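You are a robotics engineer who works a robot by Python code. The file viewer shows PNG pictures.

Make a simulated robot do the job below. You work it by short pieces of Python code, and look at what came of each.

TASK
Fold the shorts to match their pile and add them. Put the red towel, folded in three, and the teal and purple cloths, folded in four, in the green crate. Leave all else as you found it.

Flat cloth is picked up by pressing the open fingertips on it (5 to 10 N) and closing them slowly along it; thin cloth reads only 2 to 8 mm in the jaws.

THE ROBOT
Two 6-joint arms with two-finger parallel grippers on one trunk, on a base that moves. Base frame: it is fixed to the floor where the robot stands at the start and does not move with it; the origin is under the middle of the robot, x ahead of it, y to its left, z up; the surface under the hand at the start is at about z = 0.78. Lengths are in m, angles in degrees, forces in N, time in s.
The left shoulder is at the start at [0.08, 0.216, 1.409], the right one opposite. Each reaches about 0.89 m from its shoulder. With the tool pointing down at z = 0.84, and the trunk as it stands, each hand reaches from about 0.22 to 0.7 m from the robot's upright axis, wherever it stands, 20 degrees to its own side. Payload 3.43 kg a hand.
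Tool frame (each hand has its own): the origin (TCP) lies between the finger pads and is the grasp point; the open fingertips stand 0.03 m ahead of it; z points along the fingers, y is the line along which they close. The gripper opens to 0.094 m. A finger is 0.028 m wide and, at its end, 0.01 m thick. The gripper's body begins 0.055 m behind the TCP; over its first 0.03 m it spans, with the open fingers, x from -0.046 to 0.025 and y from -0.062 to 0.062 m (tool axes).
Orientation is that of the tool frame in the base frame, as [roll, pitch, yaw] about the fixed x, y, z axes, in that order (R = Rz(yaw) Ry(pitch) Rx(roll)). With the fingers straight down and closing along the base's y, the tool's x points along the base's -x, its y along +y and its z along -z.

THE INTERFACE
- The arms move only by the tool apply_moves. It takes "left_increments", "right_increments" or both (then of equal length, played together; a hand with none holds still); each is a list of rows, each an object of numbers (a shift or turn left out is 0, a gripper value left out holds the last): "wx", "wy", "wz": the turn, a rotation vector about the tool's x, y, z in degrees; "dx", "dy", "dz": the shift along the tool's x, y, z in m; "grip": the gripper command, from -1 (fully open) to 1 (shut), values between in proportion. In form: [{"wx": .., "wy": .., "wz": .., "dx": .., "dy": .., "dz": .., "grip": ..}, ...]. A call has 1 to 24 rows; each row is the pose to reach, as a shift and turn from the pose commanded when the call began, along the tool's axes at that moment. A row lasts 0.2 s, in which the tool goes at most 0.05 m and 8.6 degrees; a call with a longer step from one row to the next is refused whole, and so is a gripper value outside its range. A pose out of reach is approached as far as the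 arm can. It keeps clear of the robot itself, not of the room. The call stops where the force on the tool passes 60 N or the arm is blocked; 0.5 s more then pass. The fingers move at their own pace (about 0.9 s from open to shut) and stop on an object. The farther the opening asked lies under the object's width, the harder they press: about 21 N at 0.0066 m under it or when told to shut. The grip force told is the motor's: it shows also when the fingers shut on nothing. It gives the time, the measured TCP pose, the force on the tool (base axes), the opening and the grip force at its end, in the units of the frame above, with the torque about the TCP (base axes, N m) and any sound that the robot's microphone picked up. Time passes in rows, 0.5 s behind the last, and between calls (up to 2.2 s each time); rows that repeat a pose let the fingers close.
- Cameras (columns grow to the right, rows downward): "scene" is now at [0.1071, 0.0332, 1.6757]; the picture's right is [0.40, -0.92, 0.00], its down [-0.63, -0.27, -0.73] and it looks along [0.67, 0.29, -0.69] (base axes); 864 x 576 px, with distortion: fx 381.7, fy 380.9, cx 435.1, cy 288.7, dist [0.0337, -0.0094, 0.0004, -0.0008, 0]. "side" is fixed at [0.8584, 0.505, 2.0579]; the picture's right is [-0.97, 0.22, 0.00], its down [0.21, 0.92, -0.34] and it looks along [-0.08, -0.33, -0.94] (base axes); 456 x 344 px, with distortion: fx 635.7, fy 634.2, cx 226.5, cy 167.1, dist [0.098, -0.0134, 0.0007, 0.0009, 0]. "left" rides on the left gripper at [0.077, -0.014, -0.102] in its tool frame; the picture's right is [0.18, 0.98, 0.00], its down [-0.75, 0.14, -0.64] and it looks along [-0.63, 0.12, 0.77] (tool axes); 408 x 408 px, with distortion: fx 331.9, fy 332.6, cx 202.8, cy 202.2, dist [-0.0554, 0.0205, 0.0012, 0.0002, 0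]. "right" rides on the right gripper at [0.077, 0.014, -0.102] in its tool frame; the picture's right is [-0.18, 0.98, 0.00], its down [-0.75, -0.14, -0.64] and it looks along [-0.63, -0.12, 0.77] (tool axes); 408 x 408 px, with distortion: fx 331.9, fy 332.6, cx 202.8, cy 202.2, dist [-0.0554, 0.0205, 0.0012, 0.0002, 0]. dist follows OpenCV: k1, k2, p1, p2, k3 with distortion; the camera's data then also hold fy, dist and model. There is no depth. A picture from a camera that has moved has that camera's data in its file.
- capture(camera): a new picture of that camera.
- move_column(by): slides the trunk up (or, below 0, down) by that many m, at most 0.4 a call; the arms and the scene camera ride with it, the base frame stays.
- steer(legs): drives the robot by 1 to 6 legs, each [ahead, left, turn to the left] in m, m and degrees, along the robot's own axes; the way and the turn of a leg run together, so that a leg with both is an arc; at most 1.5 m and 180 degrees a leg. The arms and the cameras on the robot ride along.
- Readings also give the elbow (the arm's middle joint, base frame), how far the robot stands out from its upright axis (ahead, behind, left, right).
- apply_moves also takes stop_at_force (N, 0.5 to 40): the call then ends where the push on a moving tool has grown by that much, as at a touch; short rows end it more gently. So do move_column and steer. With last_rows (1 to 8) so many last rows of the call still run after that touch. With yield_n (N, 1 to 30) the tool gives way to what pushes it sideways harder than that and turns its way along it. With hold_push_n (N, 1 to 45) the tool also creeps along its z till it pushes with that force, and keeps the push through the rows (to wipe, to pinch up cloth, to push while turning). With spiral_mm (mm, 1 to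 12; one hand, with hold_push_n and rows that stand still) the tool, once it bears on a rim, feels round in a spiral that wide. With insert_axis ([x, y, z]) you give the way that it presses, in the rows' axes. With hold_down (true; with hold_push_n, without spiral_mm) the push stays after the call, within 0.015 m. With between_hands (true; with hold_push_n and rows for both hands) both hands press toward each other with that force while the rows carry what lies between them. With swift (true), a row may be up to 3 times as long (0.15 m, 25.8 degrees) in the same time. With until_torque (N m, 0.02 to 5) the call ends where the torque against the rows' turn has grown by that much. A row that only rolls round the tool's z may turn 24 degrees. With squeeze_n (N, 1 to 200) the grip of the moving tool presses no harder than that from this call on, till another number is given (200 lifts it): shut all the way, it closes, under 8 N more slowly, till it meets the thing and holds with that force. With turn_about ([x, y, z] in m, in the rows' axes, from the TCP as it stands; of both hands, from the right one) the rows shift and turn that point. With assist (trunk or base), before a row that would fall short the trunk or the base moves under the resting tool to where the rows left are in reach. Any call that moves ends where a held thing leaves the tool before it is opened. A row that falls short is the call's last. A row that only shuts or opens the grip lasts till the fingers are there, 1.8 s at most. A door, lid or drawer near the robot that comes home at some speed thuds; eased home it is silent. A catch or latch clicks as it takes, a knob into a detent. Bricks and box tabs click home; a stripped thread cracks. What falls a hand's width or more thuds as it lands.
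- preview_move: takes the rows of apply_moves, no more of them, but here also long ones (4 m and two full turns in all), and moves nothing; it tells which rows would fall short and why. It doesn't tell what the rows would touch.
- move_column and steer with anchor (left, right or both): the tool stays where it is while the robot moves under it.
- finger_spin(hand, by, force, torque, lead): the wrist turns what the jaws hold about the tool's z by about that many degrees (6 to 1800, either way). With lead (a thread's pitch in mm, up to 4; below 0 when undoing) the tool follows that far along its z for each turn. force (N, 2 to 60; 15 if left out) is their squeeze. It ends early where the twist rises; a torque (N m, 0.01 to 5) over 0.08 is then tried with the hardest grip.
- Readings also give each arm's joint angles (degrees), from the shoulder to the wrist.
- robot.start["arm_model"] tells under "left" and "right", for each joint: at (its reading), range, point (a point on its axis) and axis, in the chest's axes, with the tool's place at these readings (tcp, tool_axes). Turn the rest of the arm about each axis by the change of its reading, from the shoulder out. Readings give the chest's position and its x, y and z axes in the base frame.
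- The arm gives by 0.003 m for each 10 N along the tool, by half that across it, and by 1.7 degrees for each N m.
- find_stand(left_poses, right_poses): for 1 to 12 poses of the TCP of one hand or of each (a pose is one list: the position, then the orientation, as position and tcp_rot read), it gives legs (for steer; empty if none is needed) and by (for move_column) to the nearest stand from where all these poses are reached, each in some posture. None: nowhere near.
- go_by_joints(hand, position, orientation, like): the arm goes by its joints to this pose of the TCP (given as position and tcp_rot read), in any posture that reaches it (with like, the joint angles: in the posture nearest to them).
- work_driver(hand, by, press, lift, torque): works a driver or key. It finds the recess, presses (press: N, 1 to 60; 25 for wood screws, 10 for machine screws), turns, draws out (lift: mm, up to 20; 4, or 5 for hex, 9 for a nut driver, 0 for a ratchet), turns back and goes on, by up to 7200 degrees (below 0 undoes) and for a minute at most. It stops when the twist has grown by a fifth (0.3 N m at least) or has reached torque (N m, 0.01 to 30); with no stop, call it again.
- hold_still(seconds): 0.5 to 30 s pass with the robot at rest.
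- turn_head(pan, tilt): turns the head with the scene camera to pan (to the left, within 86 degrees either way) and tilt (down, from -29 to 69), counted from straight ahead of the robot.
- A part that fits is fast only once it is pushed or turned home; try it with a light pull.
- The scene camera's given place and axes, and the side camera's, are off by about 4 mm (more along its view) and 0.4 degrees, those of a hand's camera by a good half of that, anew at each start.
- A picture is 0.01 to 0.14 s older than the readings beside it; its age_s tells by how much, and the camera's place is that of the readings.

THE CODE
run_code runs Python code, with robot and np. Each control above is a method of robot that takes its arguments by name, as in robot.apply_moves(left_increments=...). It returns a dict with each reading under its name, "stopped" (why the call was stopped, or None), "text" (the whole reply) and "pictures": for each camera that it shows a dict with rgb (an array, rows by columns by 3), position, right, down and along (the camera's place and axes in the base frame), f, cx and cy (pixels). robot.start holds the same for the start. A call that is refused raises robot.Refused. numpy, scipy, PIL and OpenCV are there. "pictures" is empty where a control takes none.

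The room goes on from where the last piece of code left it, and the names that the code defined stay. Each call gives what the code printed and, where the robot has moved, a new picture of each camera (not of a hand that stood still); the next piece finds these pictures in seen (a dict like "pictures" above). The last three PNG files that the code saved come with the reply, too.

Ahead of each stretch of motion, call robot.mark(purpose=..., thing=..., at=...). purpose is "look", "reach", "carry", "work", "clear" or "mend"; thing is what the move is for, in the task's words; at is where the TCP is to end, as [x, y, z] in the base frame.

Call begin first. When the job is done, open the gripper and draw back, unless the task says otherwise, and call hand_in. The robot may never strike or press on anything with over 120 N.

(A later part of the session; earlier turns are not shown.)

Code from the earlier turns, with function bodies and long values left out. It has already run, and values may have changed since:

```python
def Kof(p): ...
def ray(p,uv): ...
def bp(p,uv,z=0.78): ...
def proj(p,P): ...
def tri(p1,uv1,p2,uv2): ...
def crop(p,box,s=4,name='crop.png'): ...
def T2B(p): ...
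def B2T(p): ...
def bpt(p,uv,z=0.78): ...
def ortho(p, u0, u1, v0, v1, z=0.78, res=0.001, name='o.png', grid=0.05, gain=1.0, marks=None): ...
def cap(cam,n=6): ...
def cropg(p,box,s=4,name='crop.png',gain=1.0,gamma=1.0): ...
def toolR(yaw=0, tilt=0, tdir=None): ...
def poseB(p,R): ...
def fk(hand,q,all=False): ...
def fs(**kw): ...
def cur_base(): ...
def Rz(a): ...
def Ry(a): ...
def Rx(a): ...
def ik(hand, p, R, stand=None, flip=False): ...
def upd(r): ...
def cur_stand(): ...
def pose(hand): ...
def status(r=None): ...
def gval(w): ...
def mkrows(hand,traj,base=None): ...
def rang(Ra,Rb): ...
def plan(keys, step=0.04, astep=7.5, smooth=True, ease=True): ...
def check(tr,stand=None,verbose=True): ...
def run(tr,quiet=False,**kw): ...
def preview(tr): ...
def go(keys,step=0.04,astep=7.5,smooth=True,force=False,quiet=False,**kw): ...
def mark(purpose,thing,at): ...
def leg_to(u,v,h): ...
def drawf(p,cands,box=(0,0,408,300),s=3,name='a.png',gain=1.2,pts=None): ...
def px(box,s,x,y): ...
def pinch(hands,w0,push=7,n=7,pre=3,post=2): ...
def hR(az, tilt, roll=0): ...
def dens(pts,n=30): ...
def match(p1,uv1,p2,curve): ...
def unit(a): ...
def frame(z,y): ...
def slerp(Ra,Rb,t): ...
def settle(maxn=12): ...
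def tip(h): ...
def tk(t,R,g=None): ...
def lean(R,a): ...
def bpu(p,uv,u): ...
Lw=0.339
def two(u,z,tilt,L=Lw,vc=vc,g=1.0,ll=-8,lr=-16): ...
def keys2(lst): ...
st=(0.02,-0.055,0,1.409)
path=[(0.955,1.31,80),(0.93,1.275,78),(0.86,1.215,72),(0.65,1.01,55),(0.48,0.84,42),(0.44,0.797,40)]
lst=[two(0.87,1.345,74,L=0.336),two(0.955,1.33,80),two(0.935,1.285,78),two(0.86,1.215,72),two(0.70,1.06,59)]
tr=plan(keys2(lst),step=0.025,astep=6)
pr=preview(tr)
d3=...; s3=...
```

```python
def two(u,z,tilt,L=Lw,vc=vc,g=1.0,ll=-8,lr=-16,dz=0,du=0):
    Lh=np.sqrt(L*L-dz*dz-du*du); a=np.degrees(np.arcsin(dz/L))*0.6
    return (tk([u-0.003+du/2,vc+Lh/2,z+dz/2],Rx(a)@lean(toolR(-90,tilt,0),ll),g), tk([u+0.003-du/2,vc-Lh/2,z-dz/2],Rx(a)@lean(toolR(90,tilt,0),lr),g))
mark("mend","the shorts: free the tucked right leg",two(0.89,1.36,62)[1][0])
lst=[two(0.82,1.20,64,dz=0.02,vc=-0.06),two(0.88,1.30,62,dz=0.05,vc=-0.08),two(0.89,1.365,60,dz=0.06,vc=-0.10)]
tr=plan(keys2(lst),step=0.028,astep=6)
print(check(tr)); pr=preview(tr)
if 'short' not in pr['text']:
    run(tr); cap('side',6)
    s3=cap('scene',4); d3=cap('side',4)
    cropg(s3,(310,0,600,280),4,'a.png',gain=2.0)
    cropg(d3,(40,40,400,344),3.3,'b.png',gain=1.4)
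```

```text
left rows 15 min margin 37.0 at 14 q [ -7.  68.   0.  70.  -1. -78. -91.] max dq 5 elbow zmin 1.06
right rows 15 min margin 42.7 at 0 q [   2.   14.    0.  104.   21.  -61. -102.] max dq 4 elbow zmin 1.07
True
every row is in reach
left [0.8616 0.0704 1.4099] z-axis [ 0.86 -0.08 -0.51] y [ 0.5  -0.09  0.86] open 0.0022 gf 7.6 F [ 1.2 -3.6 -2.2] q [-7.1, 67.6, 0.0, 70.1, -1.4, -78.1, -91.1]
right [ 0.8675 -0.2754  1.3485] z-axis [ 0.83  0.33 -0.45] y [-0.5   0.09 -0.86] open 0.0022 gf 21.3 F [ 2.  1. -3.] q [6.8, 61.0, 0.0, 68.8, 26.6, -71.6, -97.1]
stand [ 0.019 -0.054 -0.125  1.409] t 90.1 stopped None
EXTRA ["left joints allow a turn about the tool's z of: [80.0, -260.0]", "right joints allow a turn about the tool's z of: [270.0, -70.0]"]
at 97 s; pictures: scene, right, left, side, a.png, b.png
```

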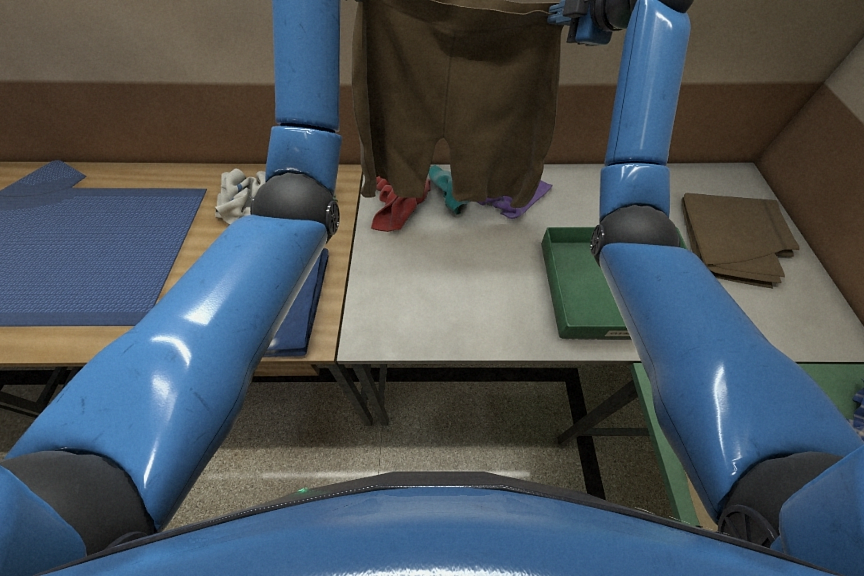

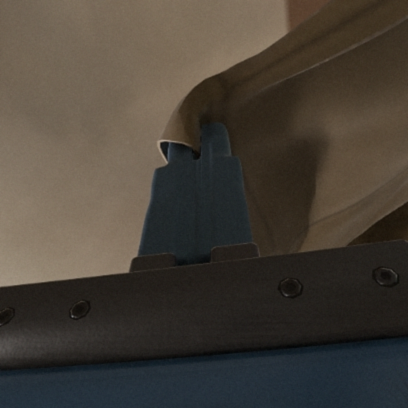

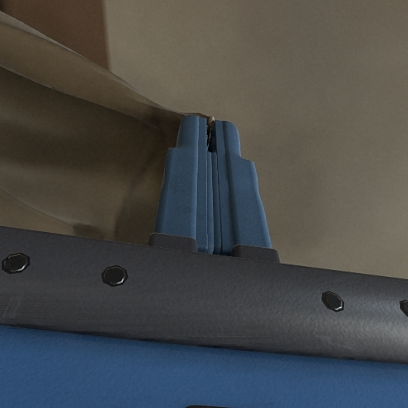

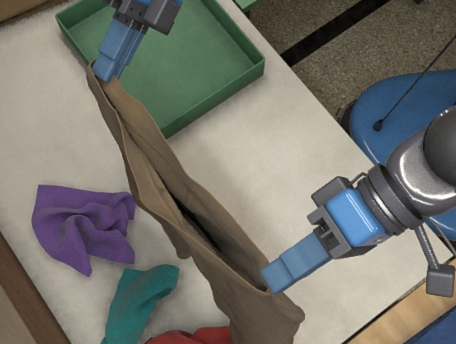

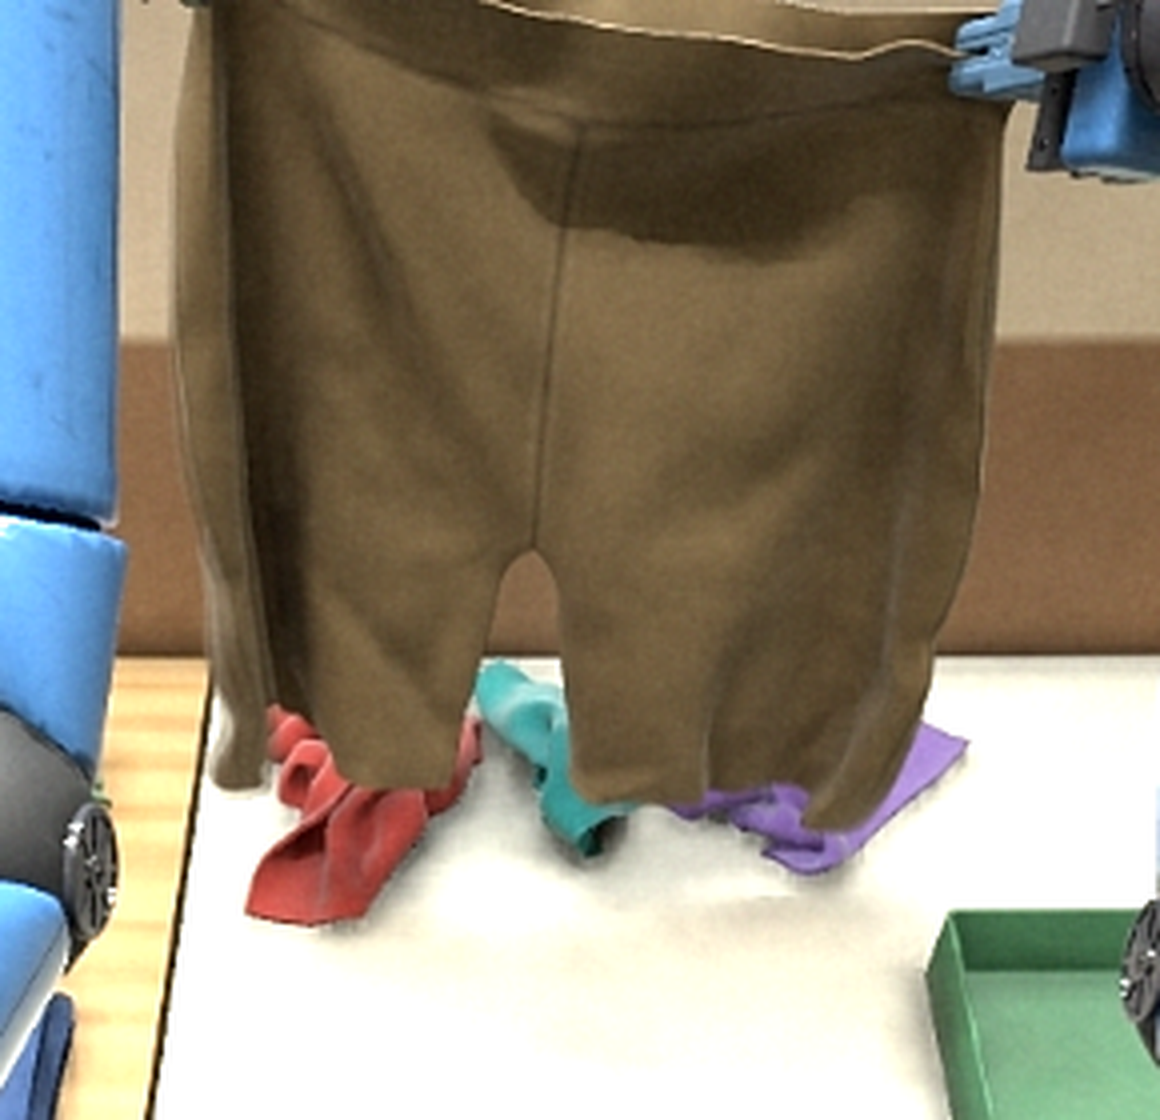

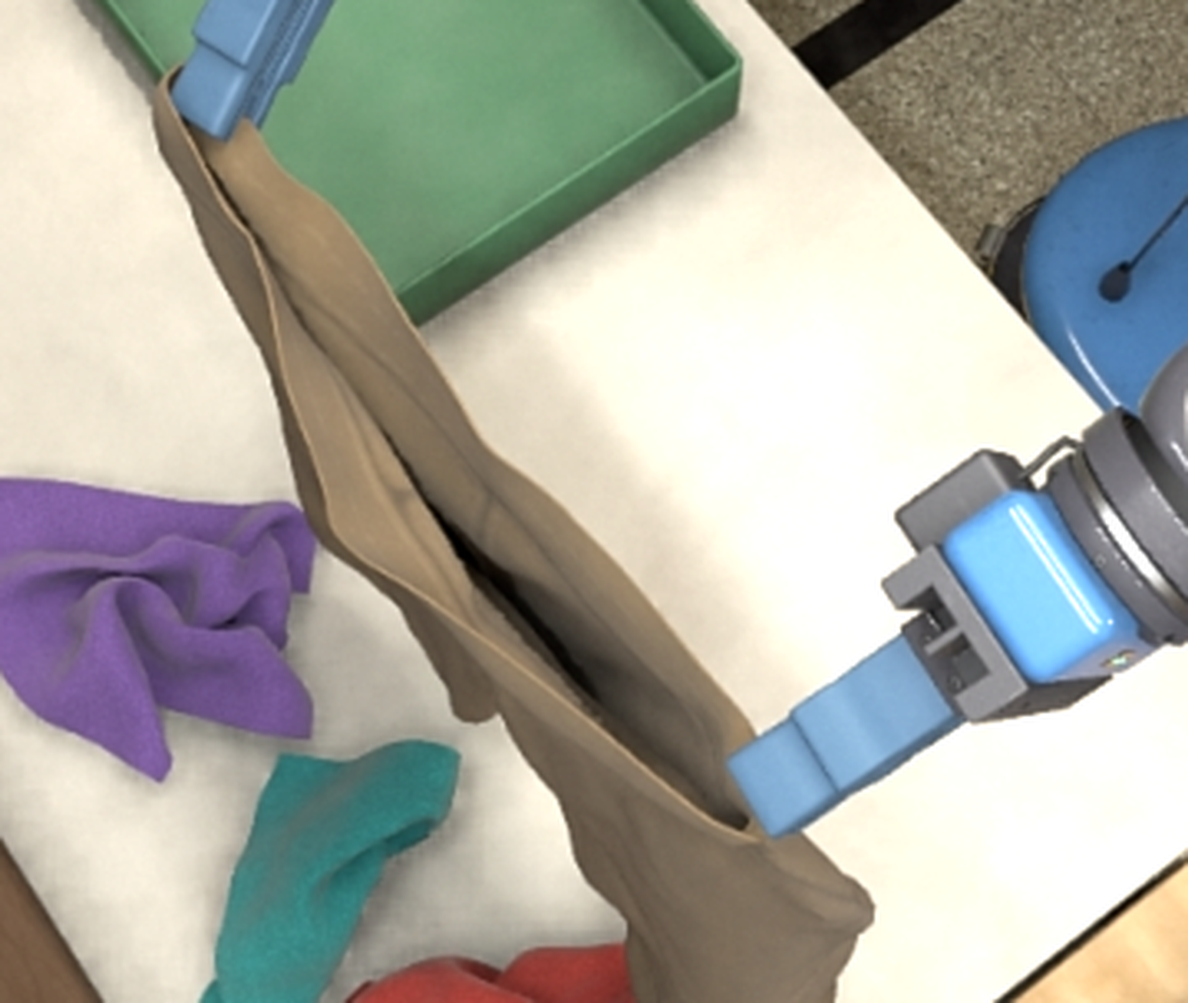

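```python
def two(u,z,tilt,L=Lw,vc=vc,g=1.0,ll=-8,lr=-16,dz=0,du=0,yaw=0):
    Lh=np.sqrt(L*L-dz*dz-du*du); a=np.degrees(np.arcsin(dz/L))*0.6
    return (tk([u-0.003+du/2,vc+Lh/2,z+dz/2],Rz(-yaw)@Rx(a)@lean(toolR(-90,tilt,0),ll),g), tk([u+0.003-du/2,vc-Lh/2,z-dz/2],Rz(yaw)@Rx(a)@lean(toolR(90,tilt,0),lr),g))
def showhang():
    global s3,d3
    cap('side',6); s3=cap('scene',4); d3=cap('side',4)
    cropg(s3,(310,0,600,300),4,'a.png',gain=2.0)
    cropg(d3,(60,20,420,344),3.3,'b.png',gain=1.4)
lst=[two(0.78,1.34,52,dz=0.025,vc=-0.07,yaw=50,L=0.328,ll=-4,lr=-10)]
tr=plan(keys2(lst),step=0.028,astep=7)
print(check(tr)); pr=preview(tr)
if 'short' not in pr['text']:
    run(tr); showhang()
```

```text
left rows 7 min margin 11.8 at 6 q [   8.   63.    0.   77.   45. -103. -125.] max dq 9 elbow zmin 1.28
right rows 7 min margin 11.5 at 6 q [  12.   66.    0.   62.   53. -103. -131.] max dq 6 elbow zmin 1.27
True
every row is in reach
left [0.7621 0.1131 1.372 ] z-axis [ 0.48 -0.63 -0.62] y [ 0.37 -0.49  0.79] open 0.0022 gf 8.2 F [ 0.8 -3.4 -2. ] q [8.2, 63.0, 0.0, 77.5, 45.0, -103.3, -125.2]
right [ 0.7726 -0.2558  1.3461] z-axis [ 0.35  0.72 -0.6 ] y [-0.43 -0.44 -0.79] open 0.0022 gf 21.0 F [ 2.1  3.8 -2.8] q [12.4, 66.5, 0.0, 62.3, 53.6, -103.5, -130.3]
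stand [ 0.019 -0.054 -0.125  1.409] t 99.0 stopped None
EXTRA ["left joints allow a turn about the tool's z of: [40.0, -290.0]", "right joints allow a turn about the tool's z of: [300.0, -40.0]"]
at 104 s; pictures: scene, right, left, side, a.png, b.png
```

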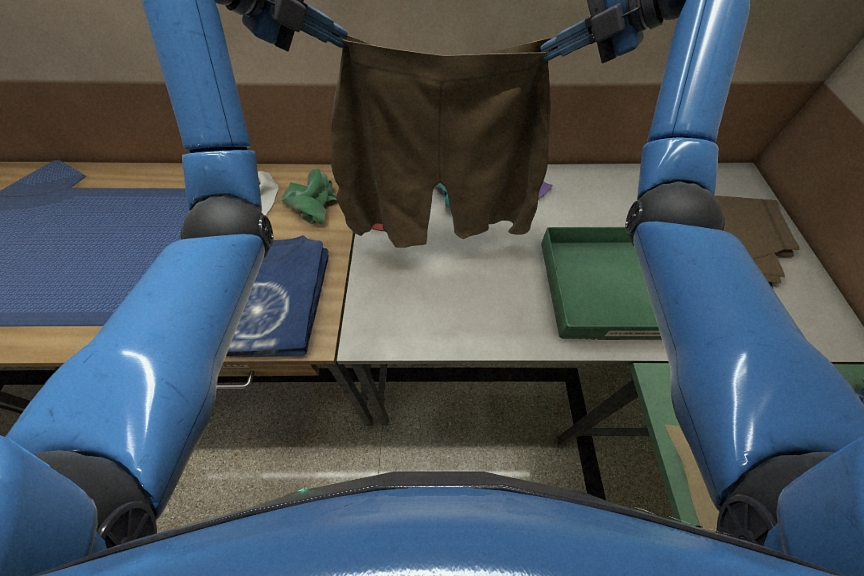

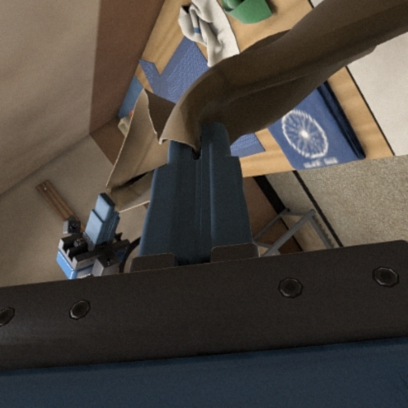

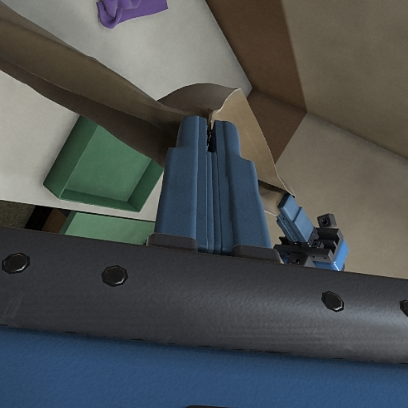

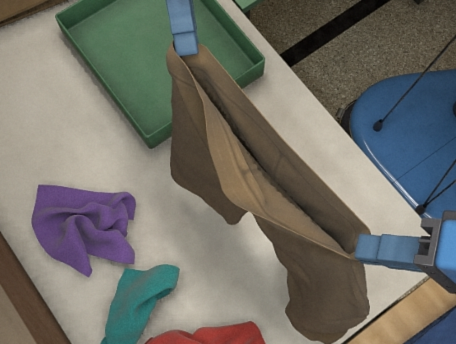

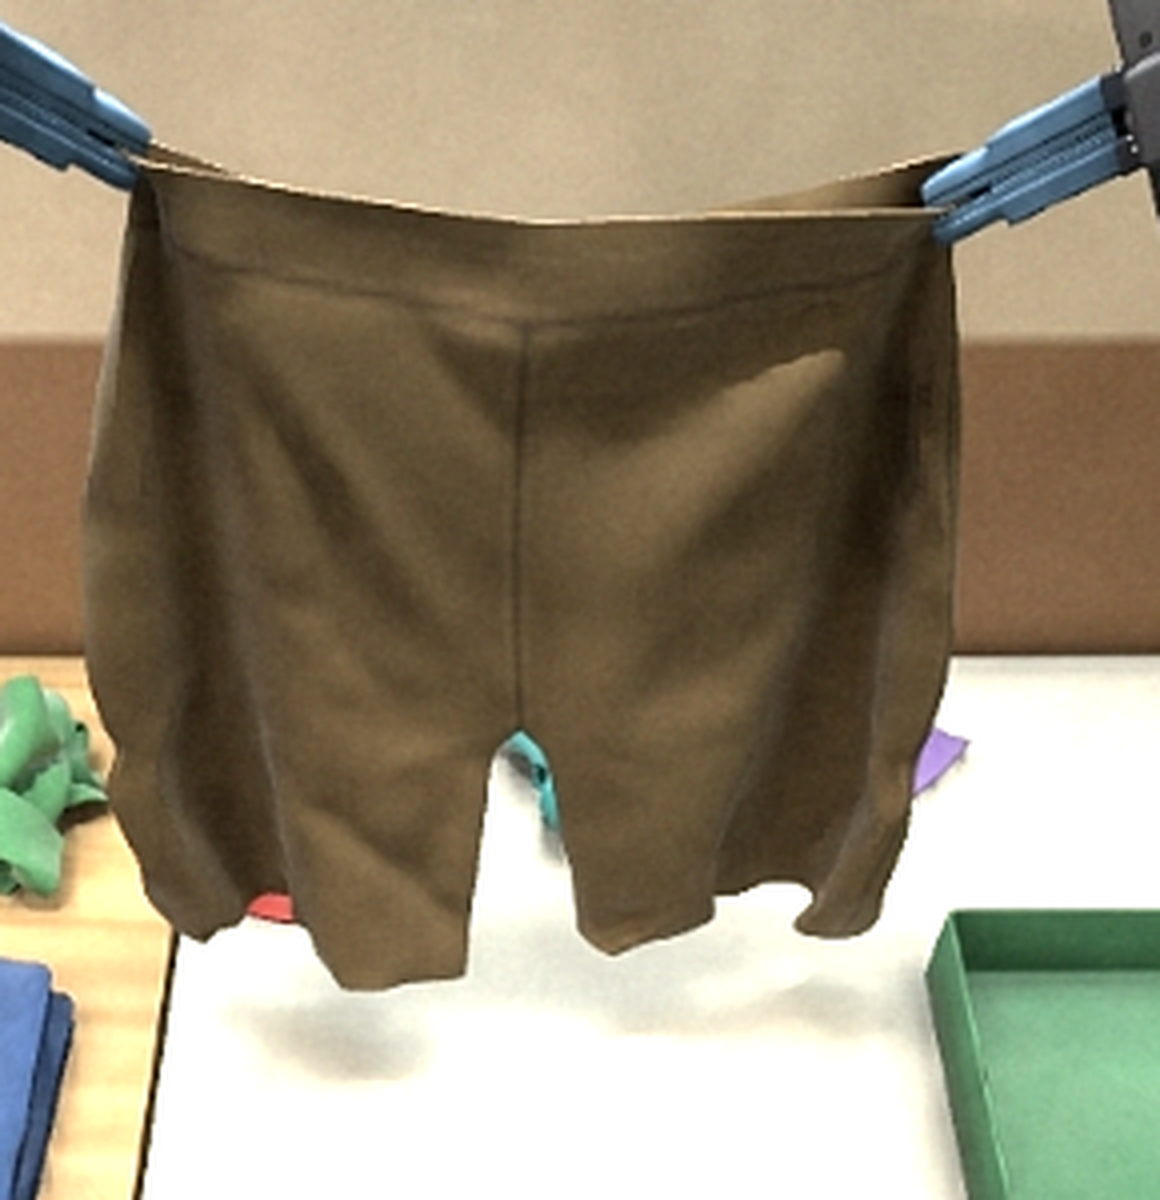

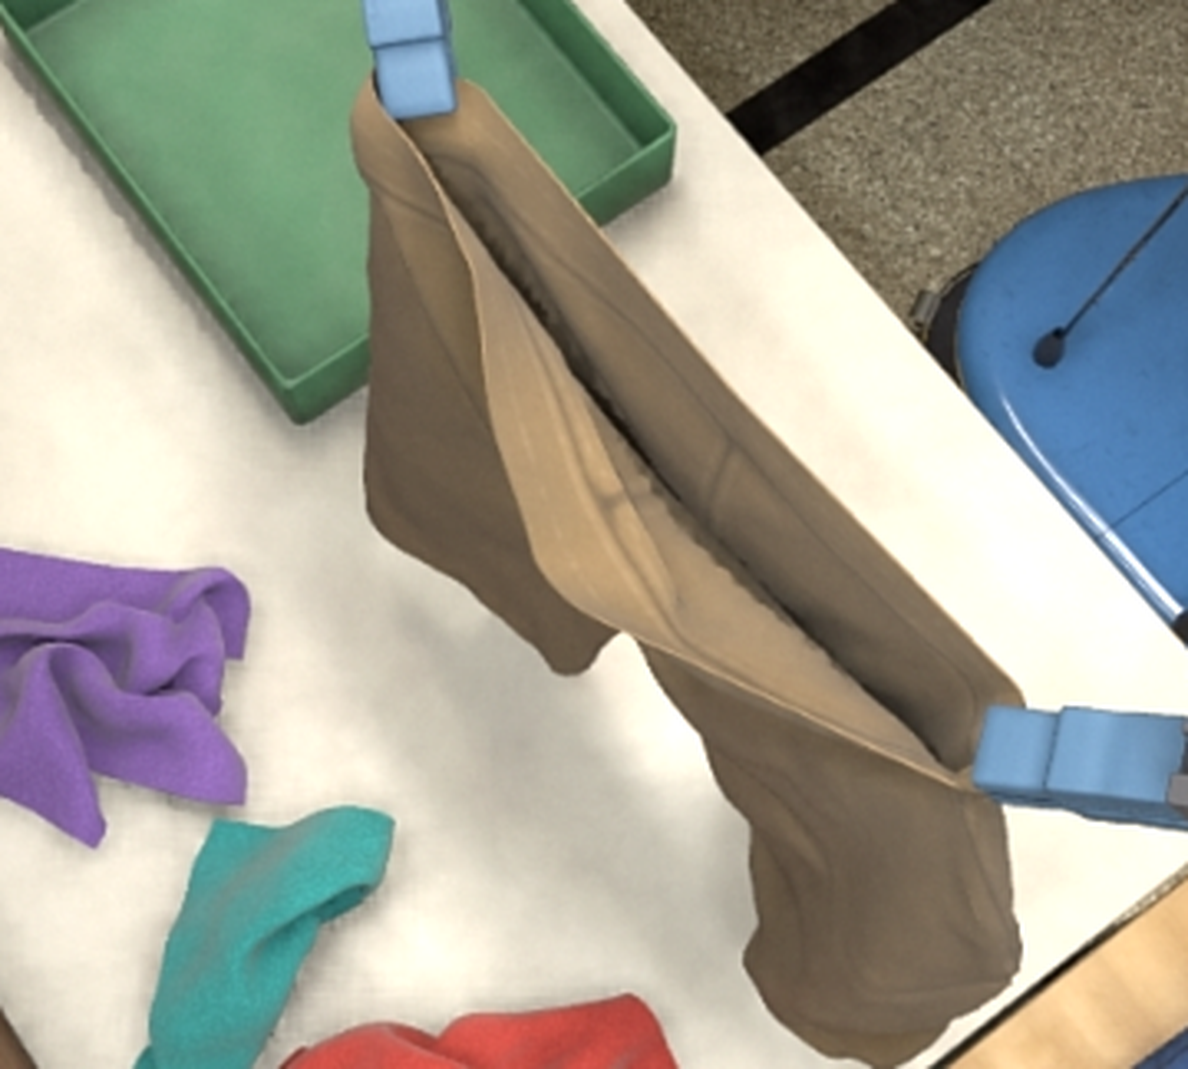

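```python
for u,z in [(0.56,1.31),(0.60,1.30),(0.64,1.22),(0.72,1.15),(0.88,1.02)]:
    res=[]
    for t in [50,60,70,80,90]:
        for y in [0,20,35,50]:
            a,b=two(u,z,t,yaw=y,vc=-0.08,dz=0.02,ll=-4,lr=-10); res.append((round(min(ik('left',a[0],a[1])[1],ik('right',b[0],b[1])[1])),t,y))
    print(u,z,[x for x in res if x[0]>1])
```

```text
0.56 1.31 [(5, 70, 35), (9, 70, 50), (4, 80, 35), (14, 80, 50), (6, 90, 35), (16, 90, 50)]
0.6 1.3 [(3, 60, 0), (4, 60, 20), (5, 60, 35), (3, 60, 50), (3, 70, 0), (5, 70, 20), (12, 70, 35), (12, 70, 50), (2, 80, 0), (5, 80, 20), (12, 80, 35), (21, 80, 50), (3, 90, 0), (6, 90, 20), (13, 90, 35), (24, 90, 50)]
0.64 1.22 [(9, 50, 0), (8, 50, 20), (7, 50, 35), (2, 50, 50), (15, 60, 0), (17, 60, 20), (17, 60, 35), (10, 60, 50), (13, 70, 0), (16, 70, 20), (22, 70, 35), (18, 70, 50), (14, 80, 0), (16, 80, 20), (24, 80, 35), (25, 80, 50), (17, 90, 0), (19, 90, 20), (27, 90, 35), (23, 90, 50)]
0.72 1.15 [(28, 50, 0), (26, 50, 20), (21, 50, 35), (15, 50, 50), (34, 60, 0), (37, 60, 20), (29, 60, 35), (21, 60, 50), (33, 70, 0), (36, 70, 20), (34, 70, 35), (22, 70, 50), (35, 80, 0), (37, 80, 20), (24, 80, 35), (14, 80, 50), (39, 90, 0), (22, 90, 20), (12, 90, 35), (4, 90, 50)]
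0.88 1.02 [(42, 50, 0), (47, 60, 0), (16, 60, 20), (45, 70, 0)]
at 104 s; pictures: none, as the robot has not moved
```

```python
kw=dict(ll=-4,lr=-10)
mark("mend","the shorts: smooth the legs open",two(0.88,1.03,58)[1][0])
lst=[two(0.66,1.335,66,yaw=42,vc=-0.09,dz=0.025,L=0.33,**kw),two(0.57,1.305,72,yaw=38,vc=-0.10,dz=0.02,L=0.331,**kw),two(0.60,1.25,68,yaw=28,vc=-0.09,dz=0.015,L=0.334,**kw),
     two(0.70,1.17,62,yaw=15,vc=-0.06,dz=0.015,L=0.337,**kw),two(0.88,1.04,56,yaw=0,vc=-0.04,dz=0.015,L=0.339,**kw)]
tr=plan(keys2(lst),step=0.028,astep=7)
print(check(tr)); pr=preview(tr)
if 'short' not in pr['text']:
    run(tr)
    s3=cap('scene',4); d3=cap('side',4)
    ortho(s3,0.42,1.0,-0.42,0.3,z=0.785,res=0.0006,name='a.png',grid=0.05,gain=1.6)
```

```text
left rows 24 min margin 6.6 at 8 q [   9.   23.    0.  140.   46.  -97. -103.] max dq 10 elbow zmin 1.07
right rows 24 min margin 10.4 at 1 q [  15.   57.    0.   81.   58. -105. -123.] max dq 11 elbow zmin 1.08
True
every row is in reach
left [0.851  0.1302 1.064 ] z-axis [ 0.83 -0.06 -0.56] y [ 0.56 -0.02  0.83] open 0.0022 gf 7.8 F [-0.4 -5.1 -1.2] q [-1.8, 40.5, 0.0, 60.1, 2.5, -44.8, -92.0]
right [ 0.8581 -0.2153  1.0494] z-axis [ 0.81  0.19 -0.55] y [-0.56  0.02 -0.83] open 0.0022 gf 21.1 F [ 0.8  0.5 -0.7] q [-1.6, 42.7, 0.0, 52.9, 15.1, -40.4, -99.8]
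stand [ 0.019 -0.054 -0.125  1.409] t 109.3 stopped None
EXTRA ["left joints allow a turn about the tool's z of: [80.0, -260.0]", "right joints allow a turn about the tool's z of: [270.0, -70.0]"]
at 110 s; pictures: scene, right, left, side, a.png
```

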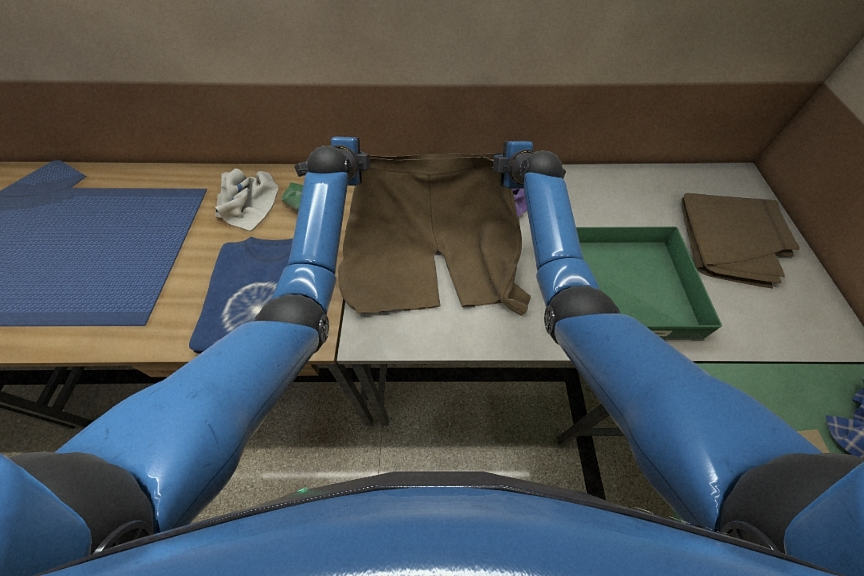

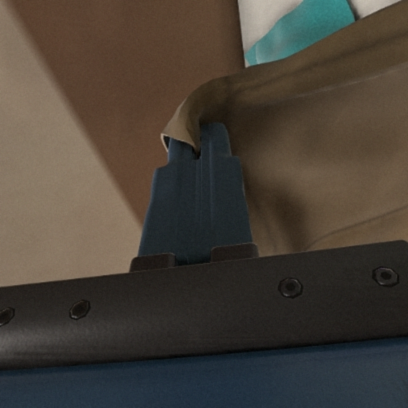

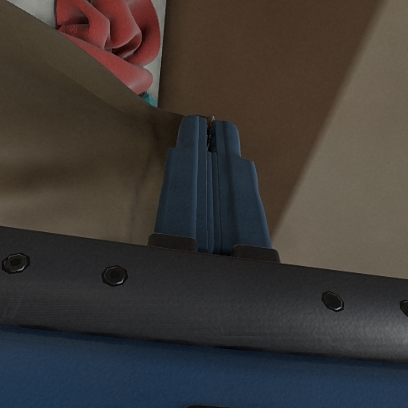

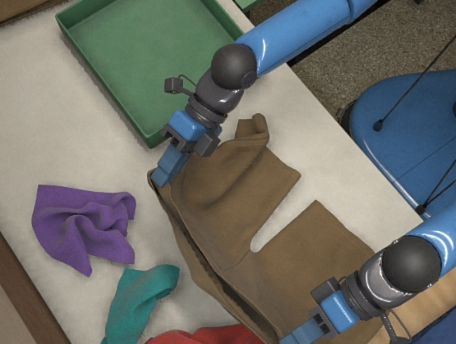

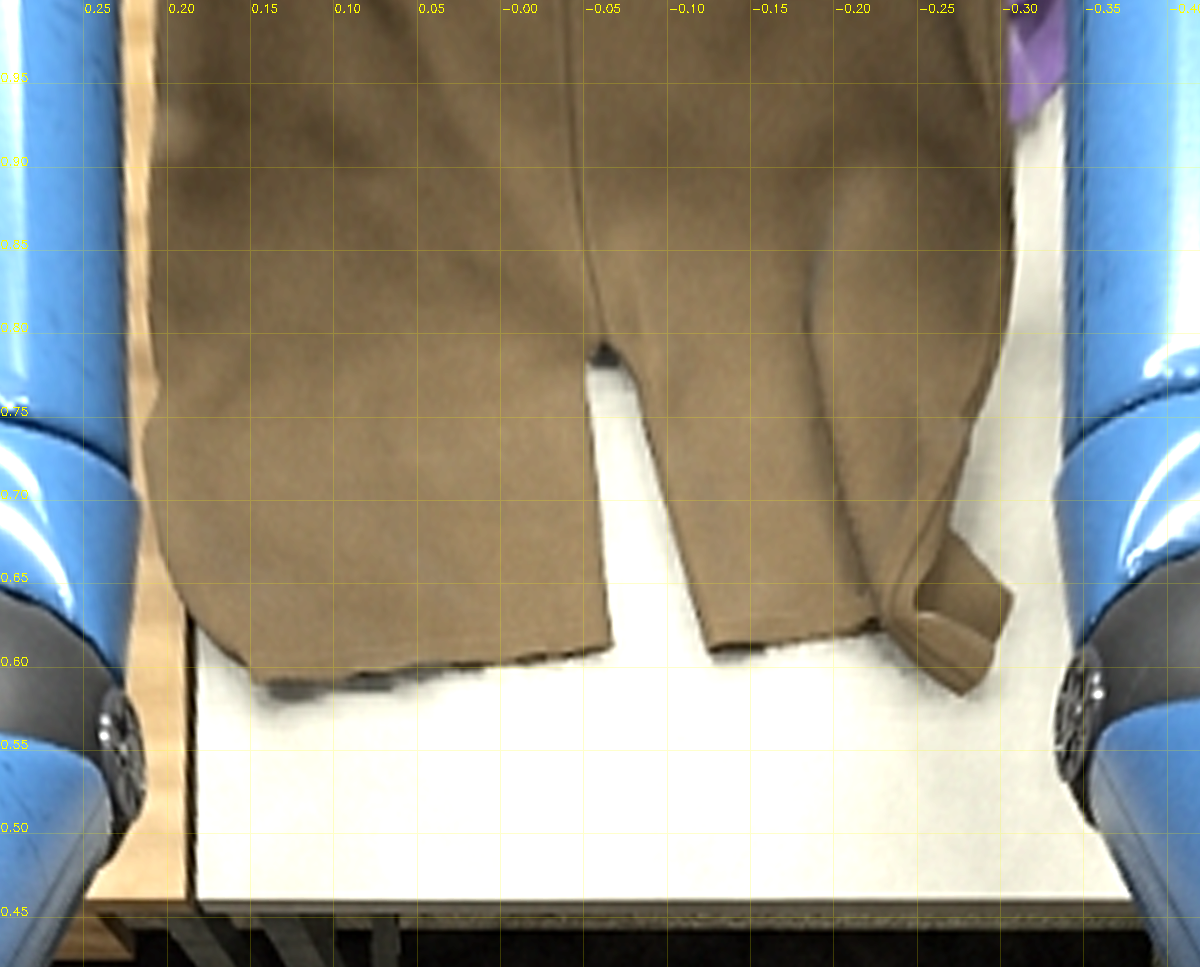

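```python
lst=[two(0.90,1.18,60,yaw=8,vc=-0.05,dz=0.02,L=0.339,**kw),two(0.90,1.35,62,yaw=15,vc=-0.06,dz=0.025,L=0.339,**kw)]
mark("mend","the shorts: smooth the legs open",lst[-1][1][0])
tr=plan(keys2(lst),step=0.03,astep=7)
print(check(tr)); pr=preview(tr)
if 'short' not in pr['text']:
    run(tr); showhang()
```

```text
left rows 11 min margin 42.0 at 10 q [   1.   64.    0.   69.   18.  -73. -106.] max dq 3 elbow zmin 1.16
right rows 11 min margin 44.7 at 10 q [   5.   65.    0.   62.   31.  -70. -110.] max dq 4 elbow zmin 1.17
True
every row is in reach
left [0.8725 0.1166 1.3762] z-axis [ 0.84 -0.27 -0.47] y [ 0.44 -0.16  0.88] open 0.0022 gf 7.7 F [ 0.1 -3.  -2.5] q [1.2, 64.3, 0.0, 68.4, 17.6, -73.1, -105.6]
right [ 0.8793 -0.2415  1.3501] z-axis [ 0.79  0.41 -0.45] y [-0.46 -0.08 -0.88] open 0.0022 gf 20.6 F [ 1.9  1.5 -1.9] q [5.0, 64.3, 0.0, 62.1, 30.5, -70.2, -109.3]
stand [ 0.019 -0.054 -0.125  1.409] t 112.7 stopped None
EXTRA ["left joints allow a turn about the tool's z of: [60.0, -270.0]", "right joints allow a turn about the tool's z of: [280.0, -60.0]"]
at 123 s; pictures: scene, right, left, side, a.png, b.png
```

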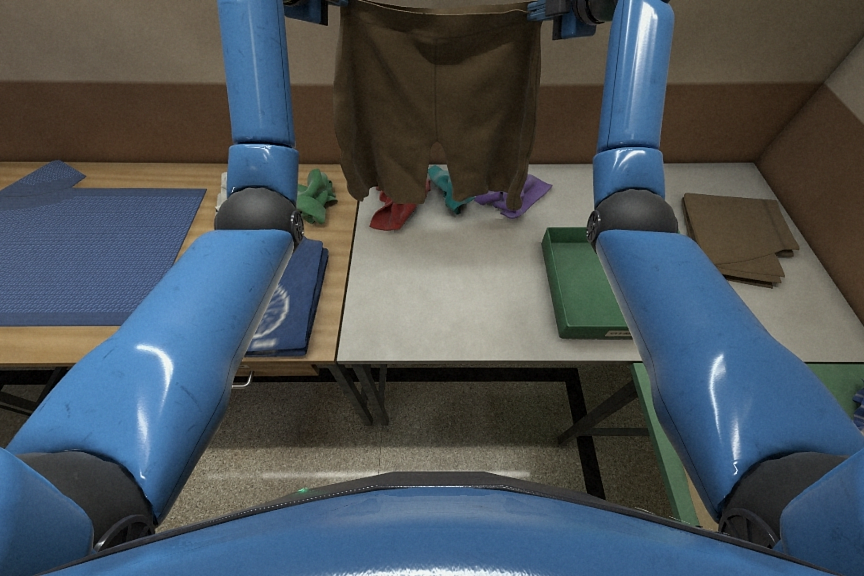

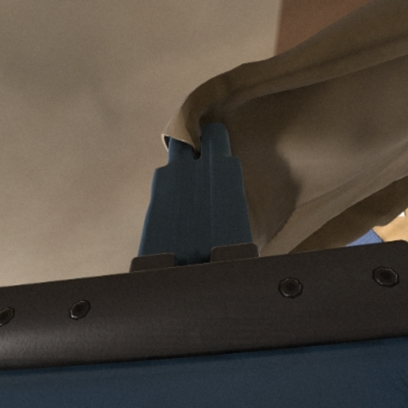

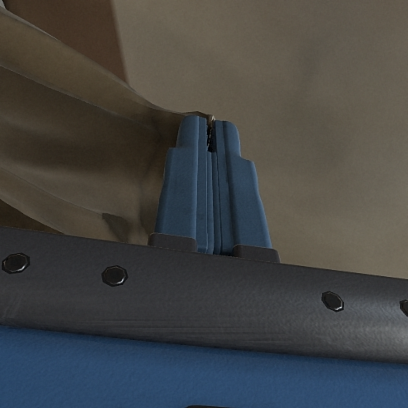

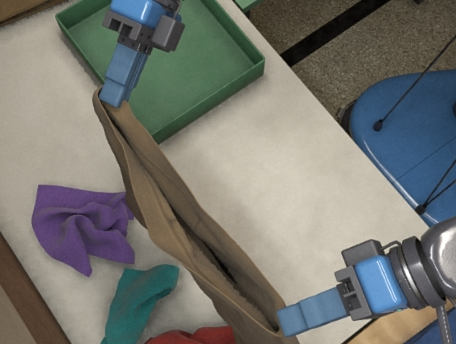

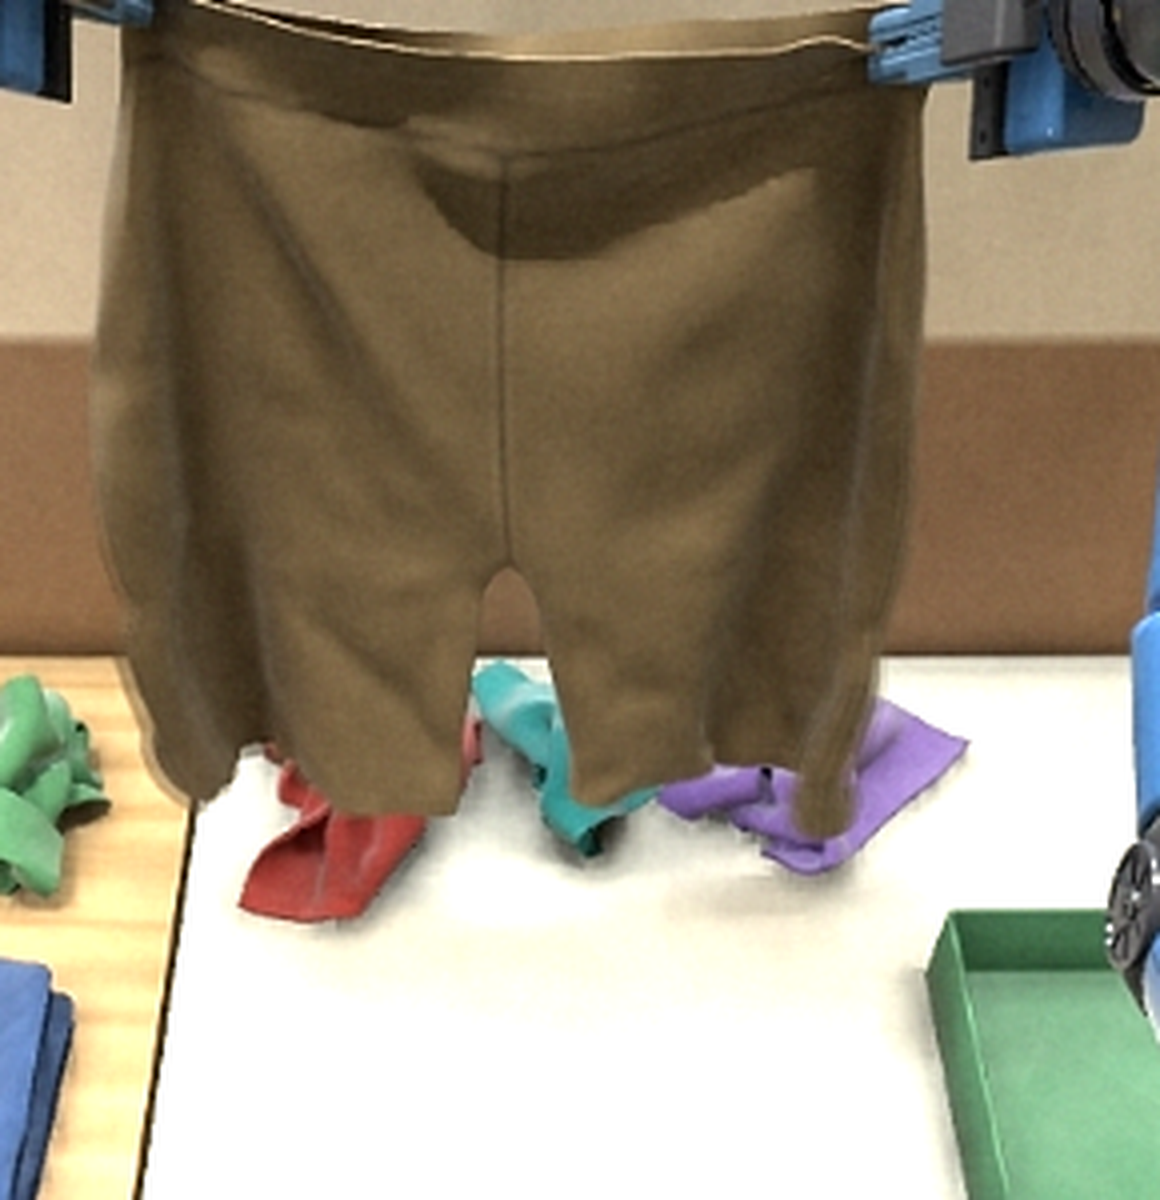

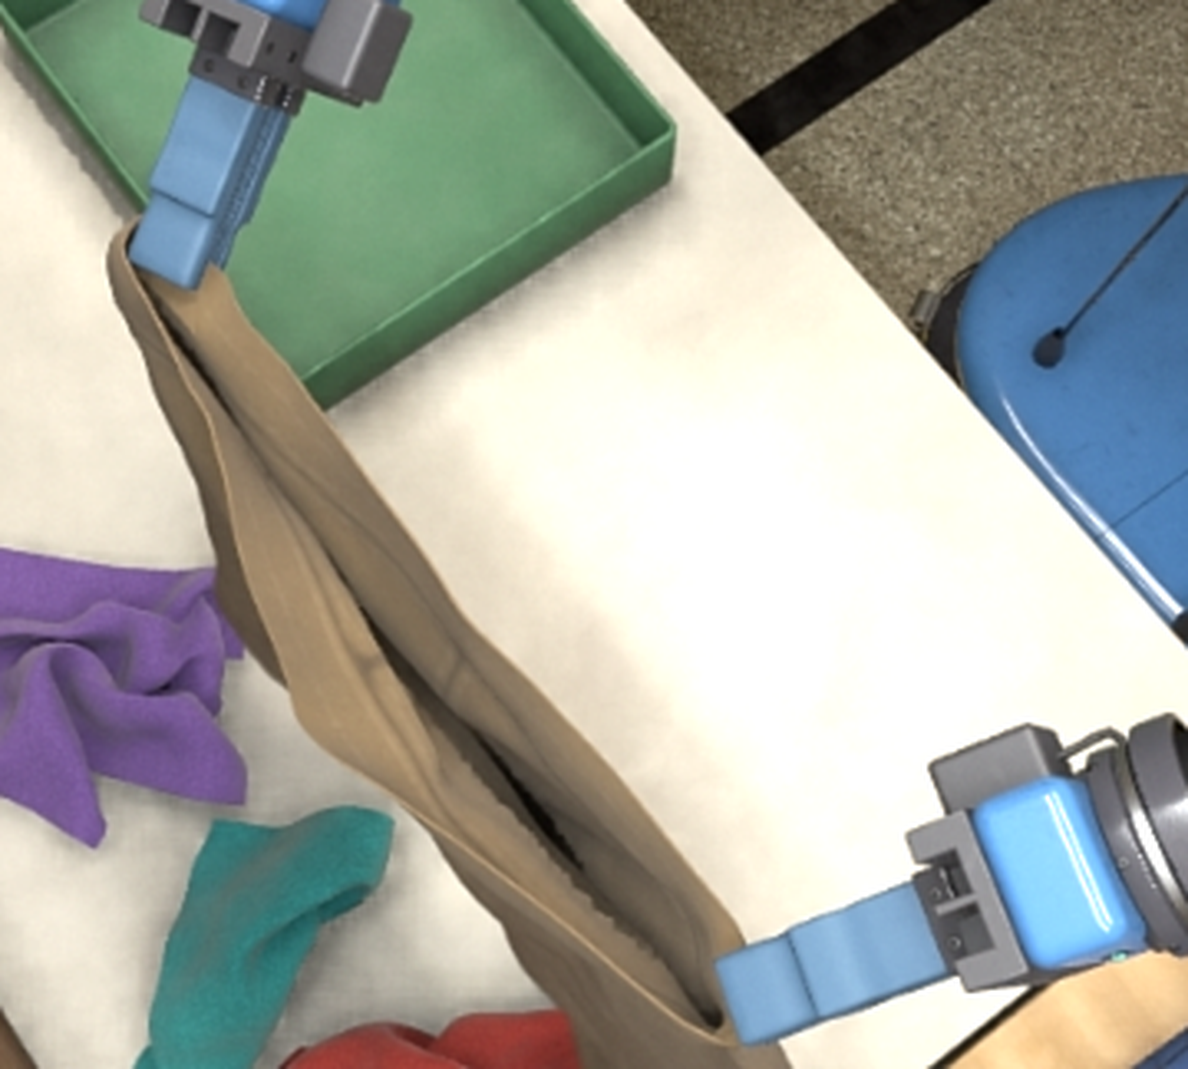

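```python
lst=[two(0.945,1.345,74,yaw=8,vc=-0.14,dz=0.035,**kw),two(0.955,1.32,78,yaw=5,vc=-0.19,dz=0.04,**kw),two(0.945,1.29,77,yaw=5,vc=-0.165,dz=0.04,**kw),two(0.90,1.255,73,yaw=5,vc=-0.10,dz=0.04,**kw),
     two(0.83,1.20,68,yaw=5,vc=-0.055,dz=0.03,**kw),two(0.68,1.06,57,yaw=4,vc=-0.04,dz=0.02,**kw)]
mark("work","the shorts: lay them flat",two(0.44,0.797,40)[1][0])
tr=plan(keys2(lst),step=0.022,astep=7)
print(check(tr)); pr=preview(tr)
if 'short' not in pr['text']:
    run(tr)
    s3=cap('scene',4); d3=cap('side',4)
    ortho(d3,0.5,1.05,-0.42,0.28,z=0.785,res=0.0006,name='a.png',grid=0.05,gain=1.3)
```

```text
left rows 28 min margin 33.4 at 27 q [ -1.   9.   0. 114.   6. -66. -96.] max dq 6 elbow zmin 1.06
right rows 28 min margin 38.3 at 27 q [ -0.   9.   0. 109.  16. -62. -98.] max dq 5 elbow zmin 1.06
True
every row is in reach
left [0.652  0.1319 1.0863] z-axis [ 0.83 -0.11 -0.54] y [ 0.54 -0.07  0.84] open 0.0022 gf 8.1 F [ 1.4 -3.4 -0.6] q [-0.8, 9.2, 0.0, 113.5, 6.4, -65.9, -95.9]
right [ 0.6588 -0.2176  1.0666] z-axis [ 0.81  0.26 -0.53] y [-0.54 -0.01 -0.84] open 0.0022 gf 21.0 F [ 2.1 -0.4 -0.1] q [-0.1, 9.6, 0.0, 108.6, 16.8, -62.3, -98.8]
stand [ 0.019 -0.054 -0.125  1.409] t 130.1 stopped None
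EXTRA ["left joints allow a turn about the tool's z of: [70.0, -260.0]", "right joints allow a turn about the tool's z of: [270.0, -70.0]"]
at 131 s; pictures: scene, right, left, side, a.png
```

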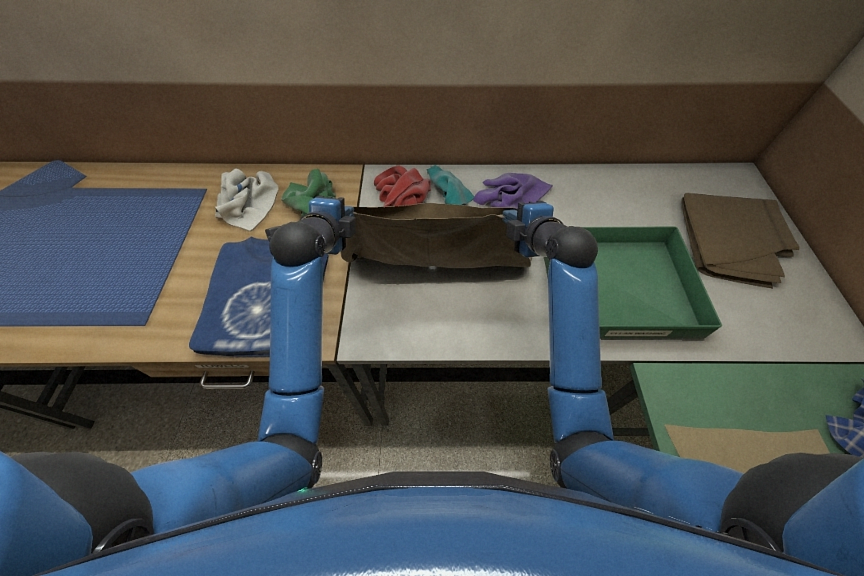

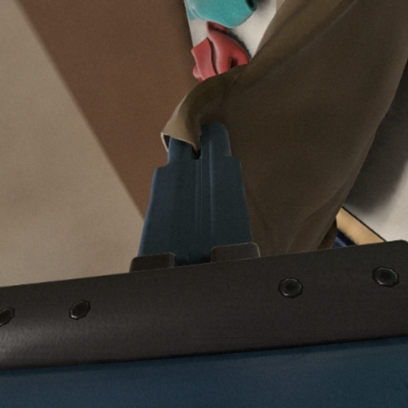

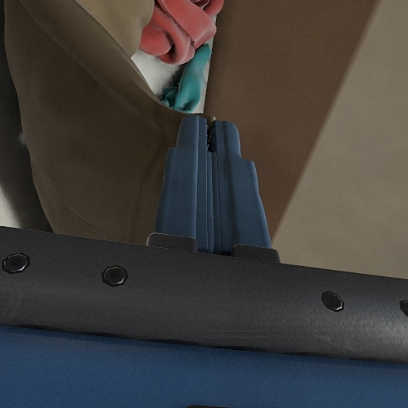

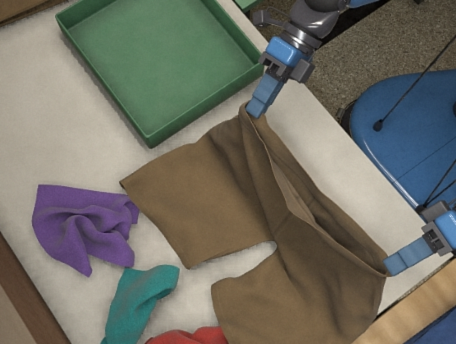

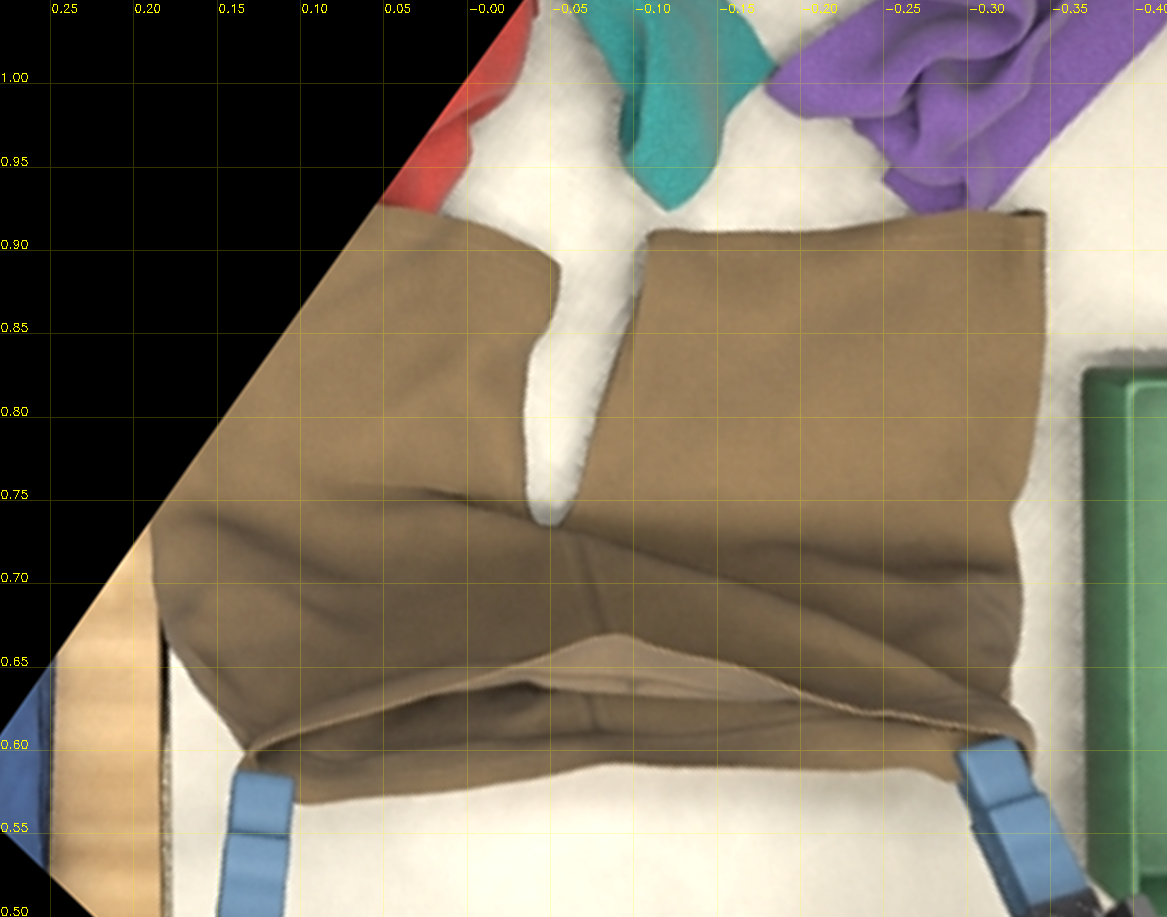

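```python
lst=[two(0.55,0.925,54,yaw=2,vc=-0.042,dz=0.01,du=-0.002,**kw),two(0.475,0.835,54,yaw=0,vc=-0.045,dz=0.003,du=-0.004,**kw),two(0.437,0.797,55,yaw=0,vc=-0.045,dz=0,du=-0.005,L=0.341,**kw)]
tr=plan(keys2(lst),step=0.025,astep=7)
print(check(tr)); pr=preview(tr)
if 'short' not in pr['text']:
    run(tr)
    s3=cap('scene',4); d3=cap('side',4)
    ortho(s3,0.38,1.0,-0.42,0.3,z=0.785,res=0.0006,name='a.png',grid=0.05,gain=1.6)
    ortho(d3,0.38,1.0,-0.42,0.3,z=0.785,res=0.0006,name='b.png',grid=0.05,gain=1.3)
```

```text
left rows 15 min margin 29.9 at 4 q [ -2.  -7.   0. 117.   5. -55. -94.] max dq 5 elbow zmin 1.05
right rows 15 min margin 34.3 at 4 q [  -1.   -6.    0.  113.   16.  -53. -100.] max dq 5 elbow zmin 1.04
True
every row is in reach
left [0.4057 0.1263 0.8159] z-axis [ 0.82 -0.07 -0.57] y [0.58 0.   0.82] open 0.0022 gf 8.0 F [ 0.9 -1.2 -0.9] q [-8.5, -29.4, 0.0, 99.8, -11.5, -15.9, -73.9]
right [ 0.418  -0.2187  0.8145] z-axis [ 0.8   0.17 -0.57] y [-0.58  0.   -0.81] open 0.0022 gf 21.3 F [ 5.2 -0.   0.7] q [-5.8, -27.1, 0.0, 98.2, 18.8, -16.8, -104.5]
stand [ 0.018 -0.054 -0.125  1.409] t 134.8 stopped None
EXTRA ["left joints allow a turn about the tool's z of: [100.0, -250.0]", "right joints allow a turn about the tool's z of: [280.0, -70.0]"]
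at 135 s; pictures: scene, right, left, side, a.png, b.png
```

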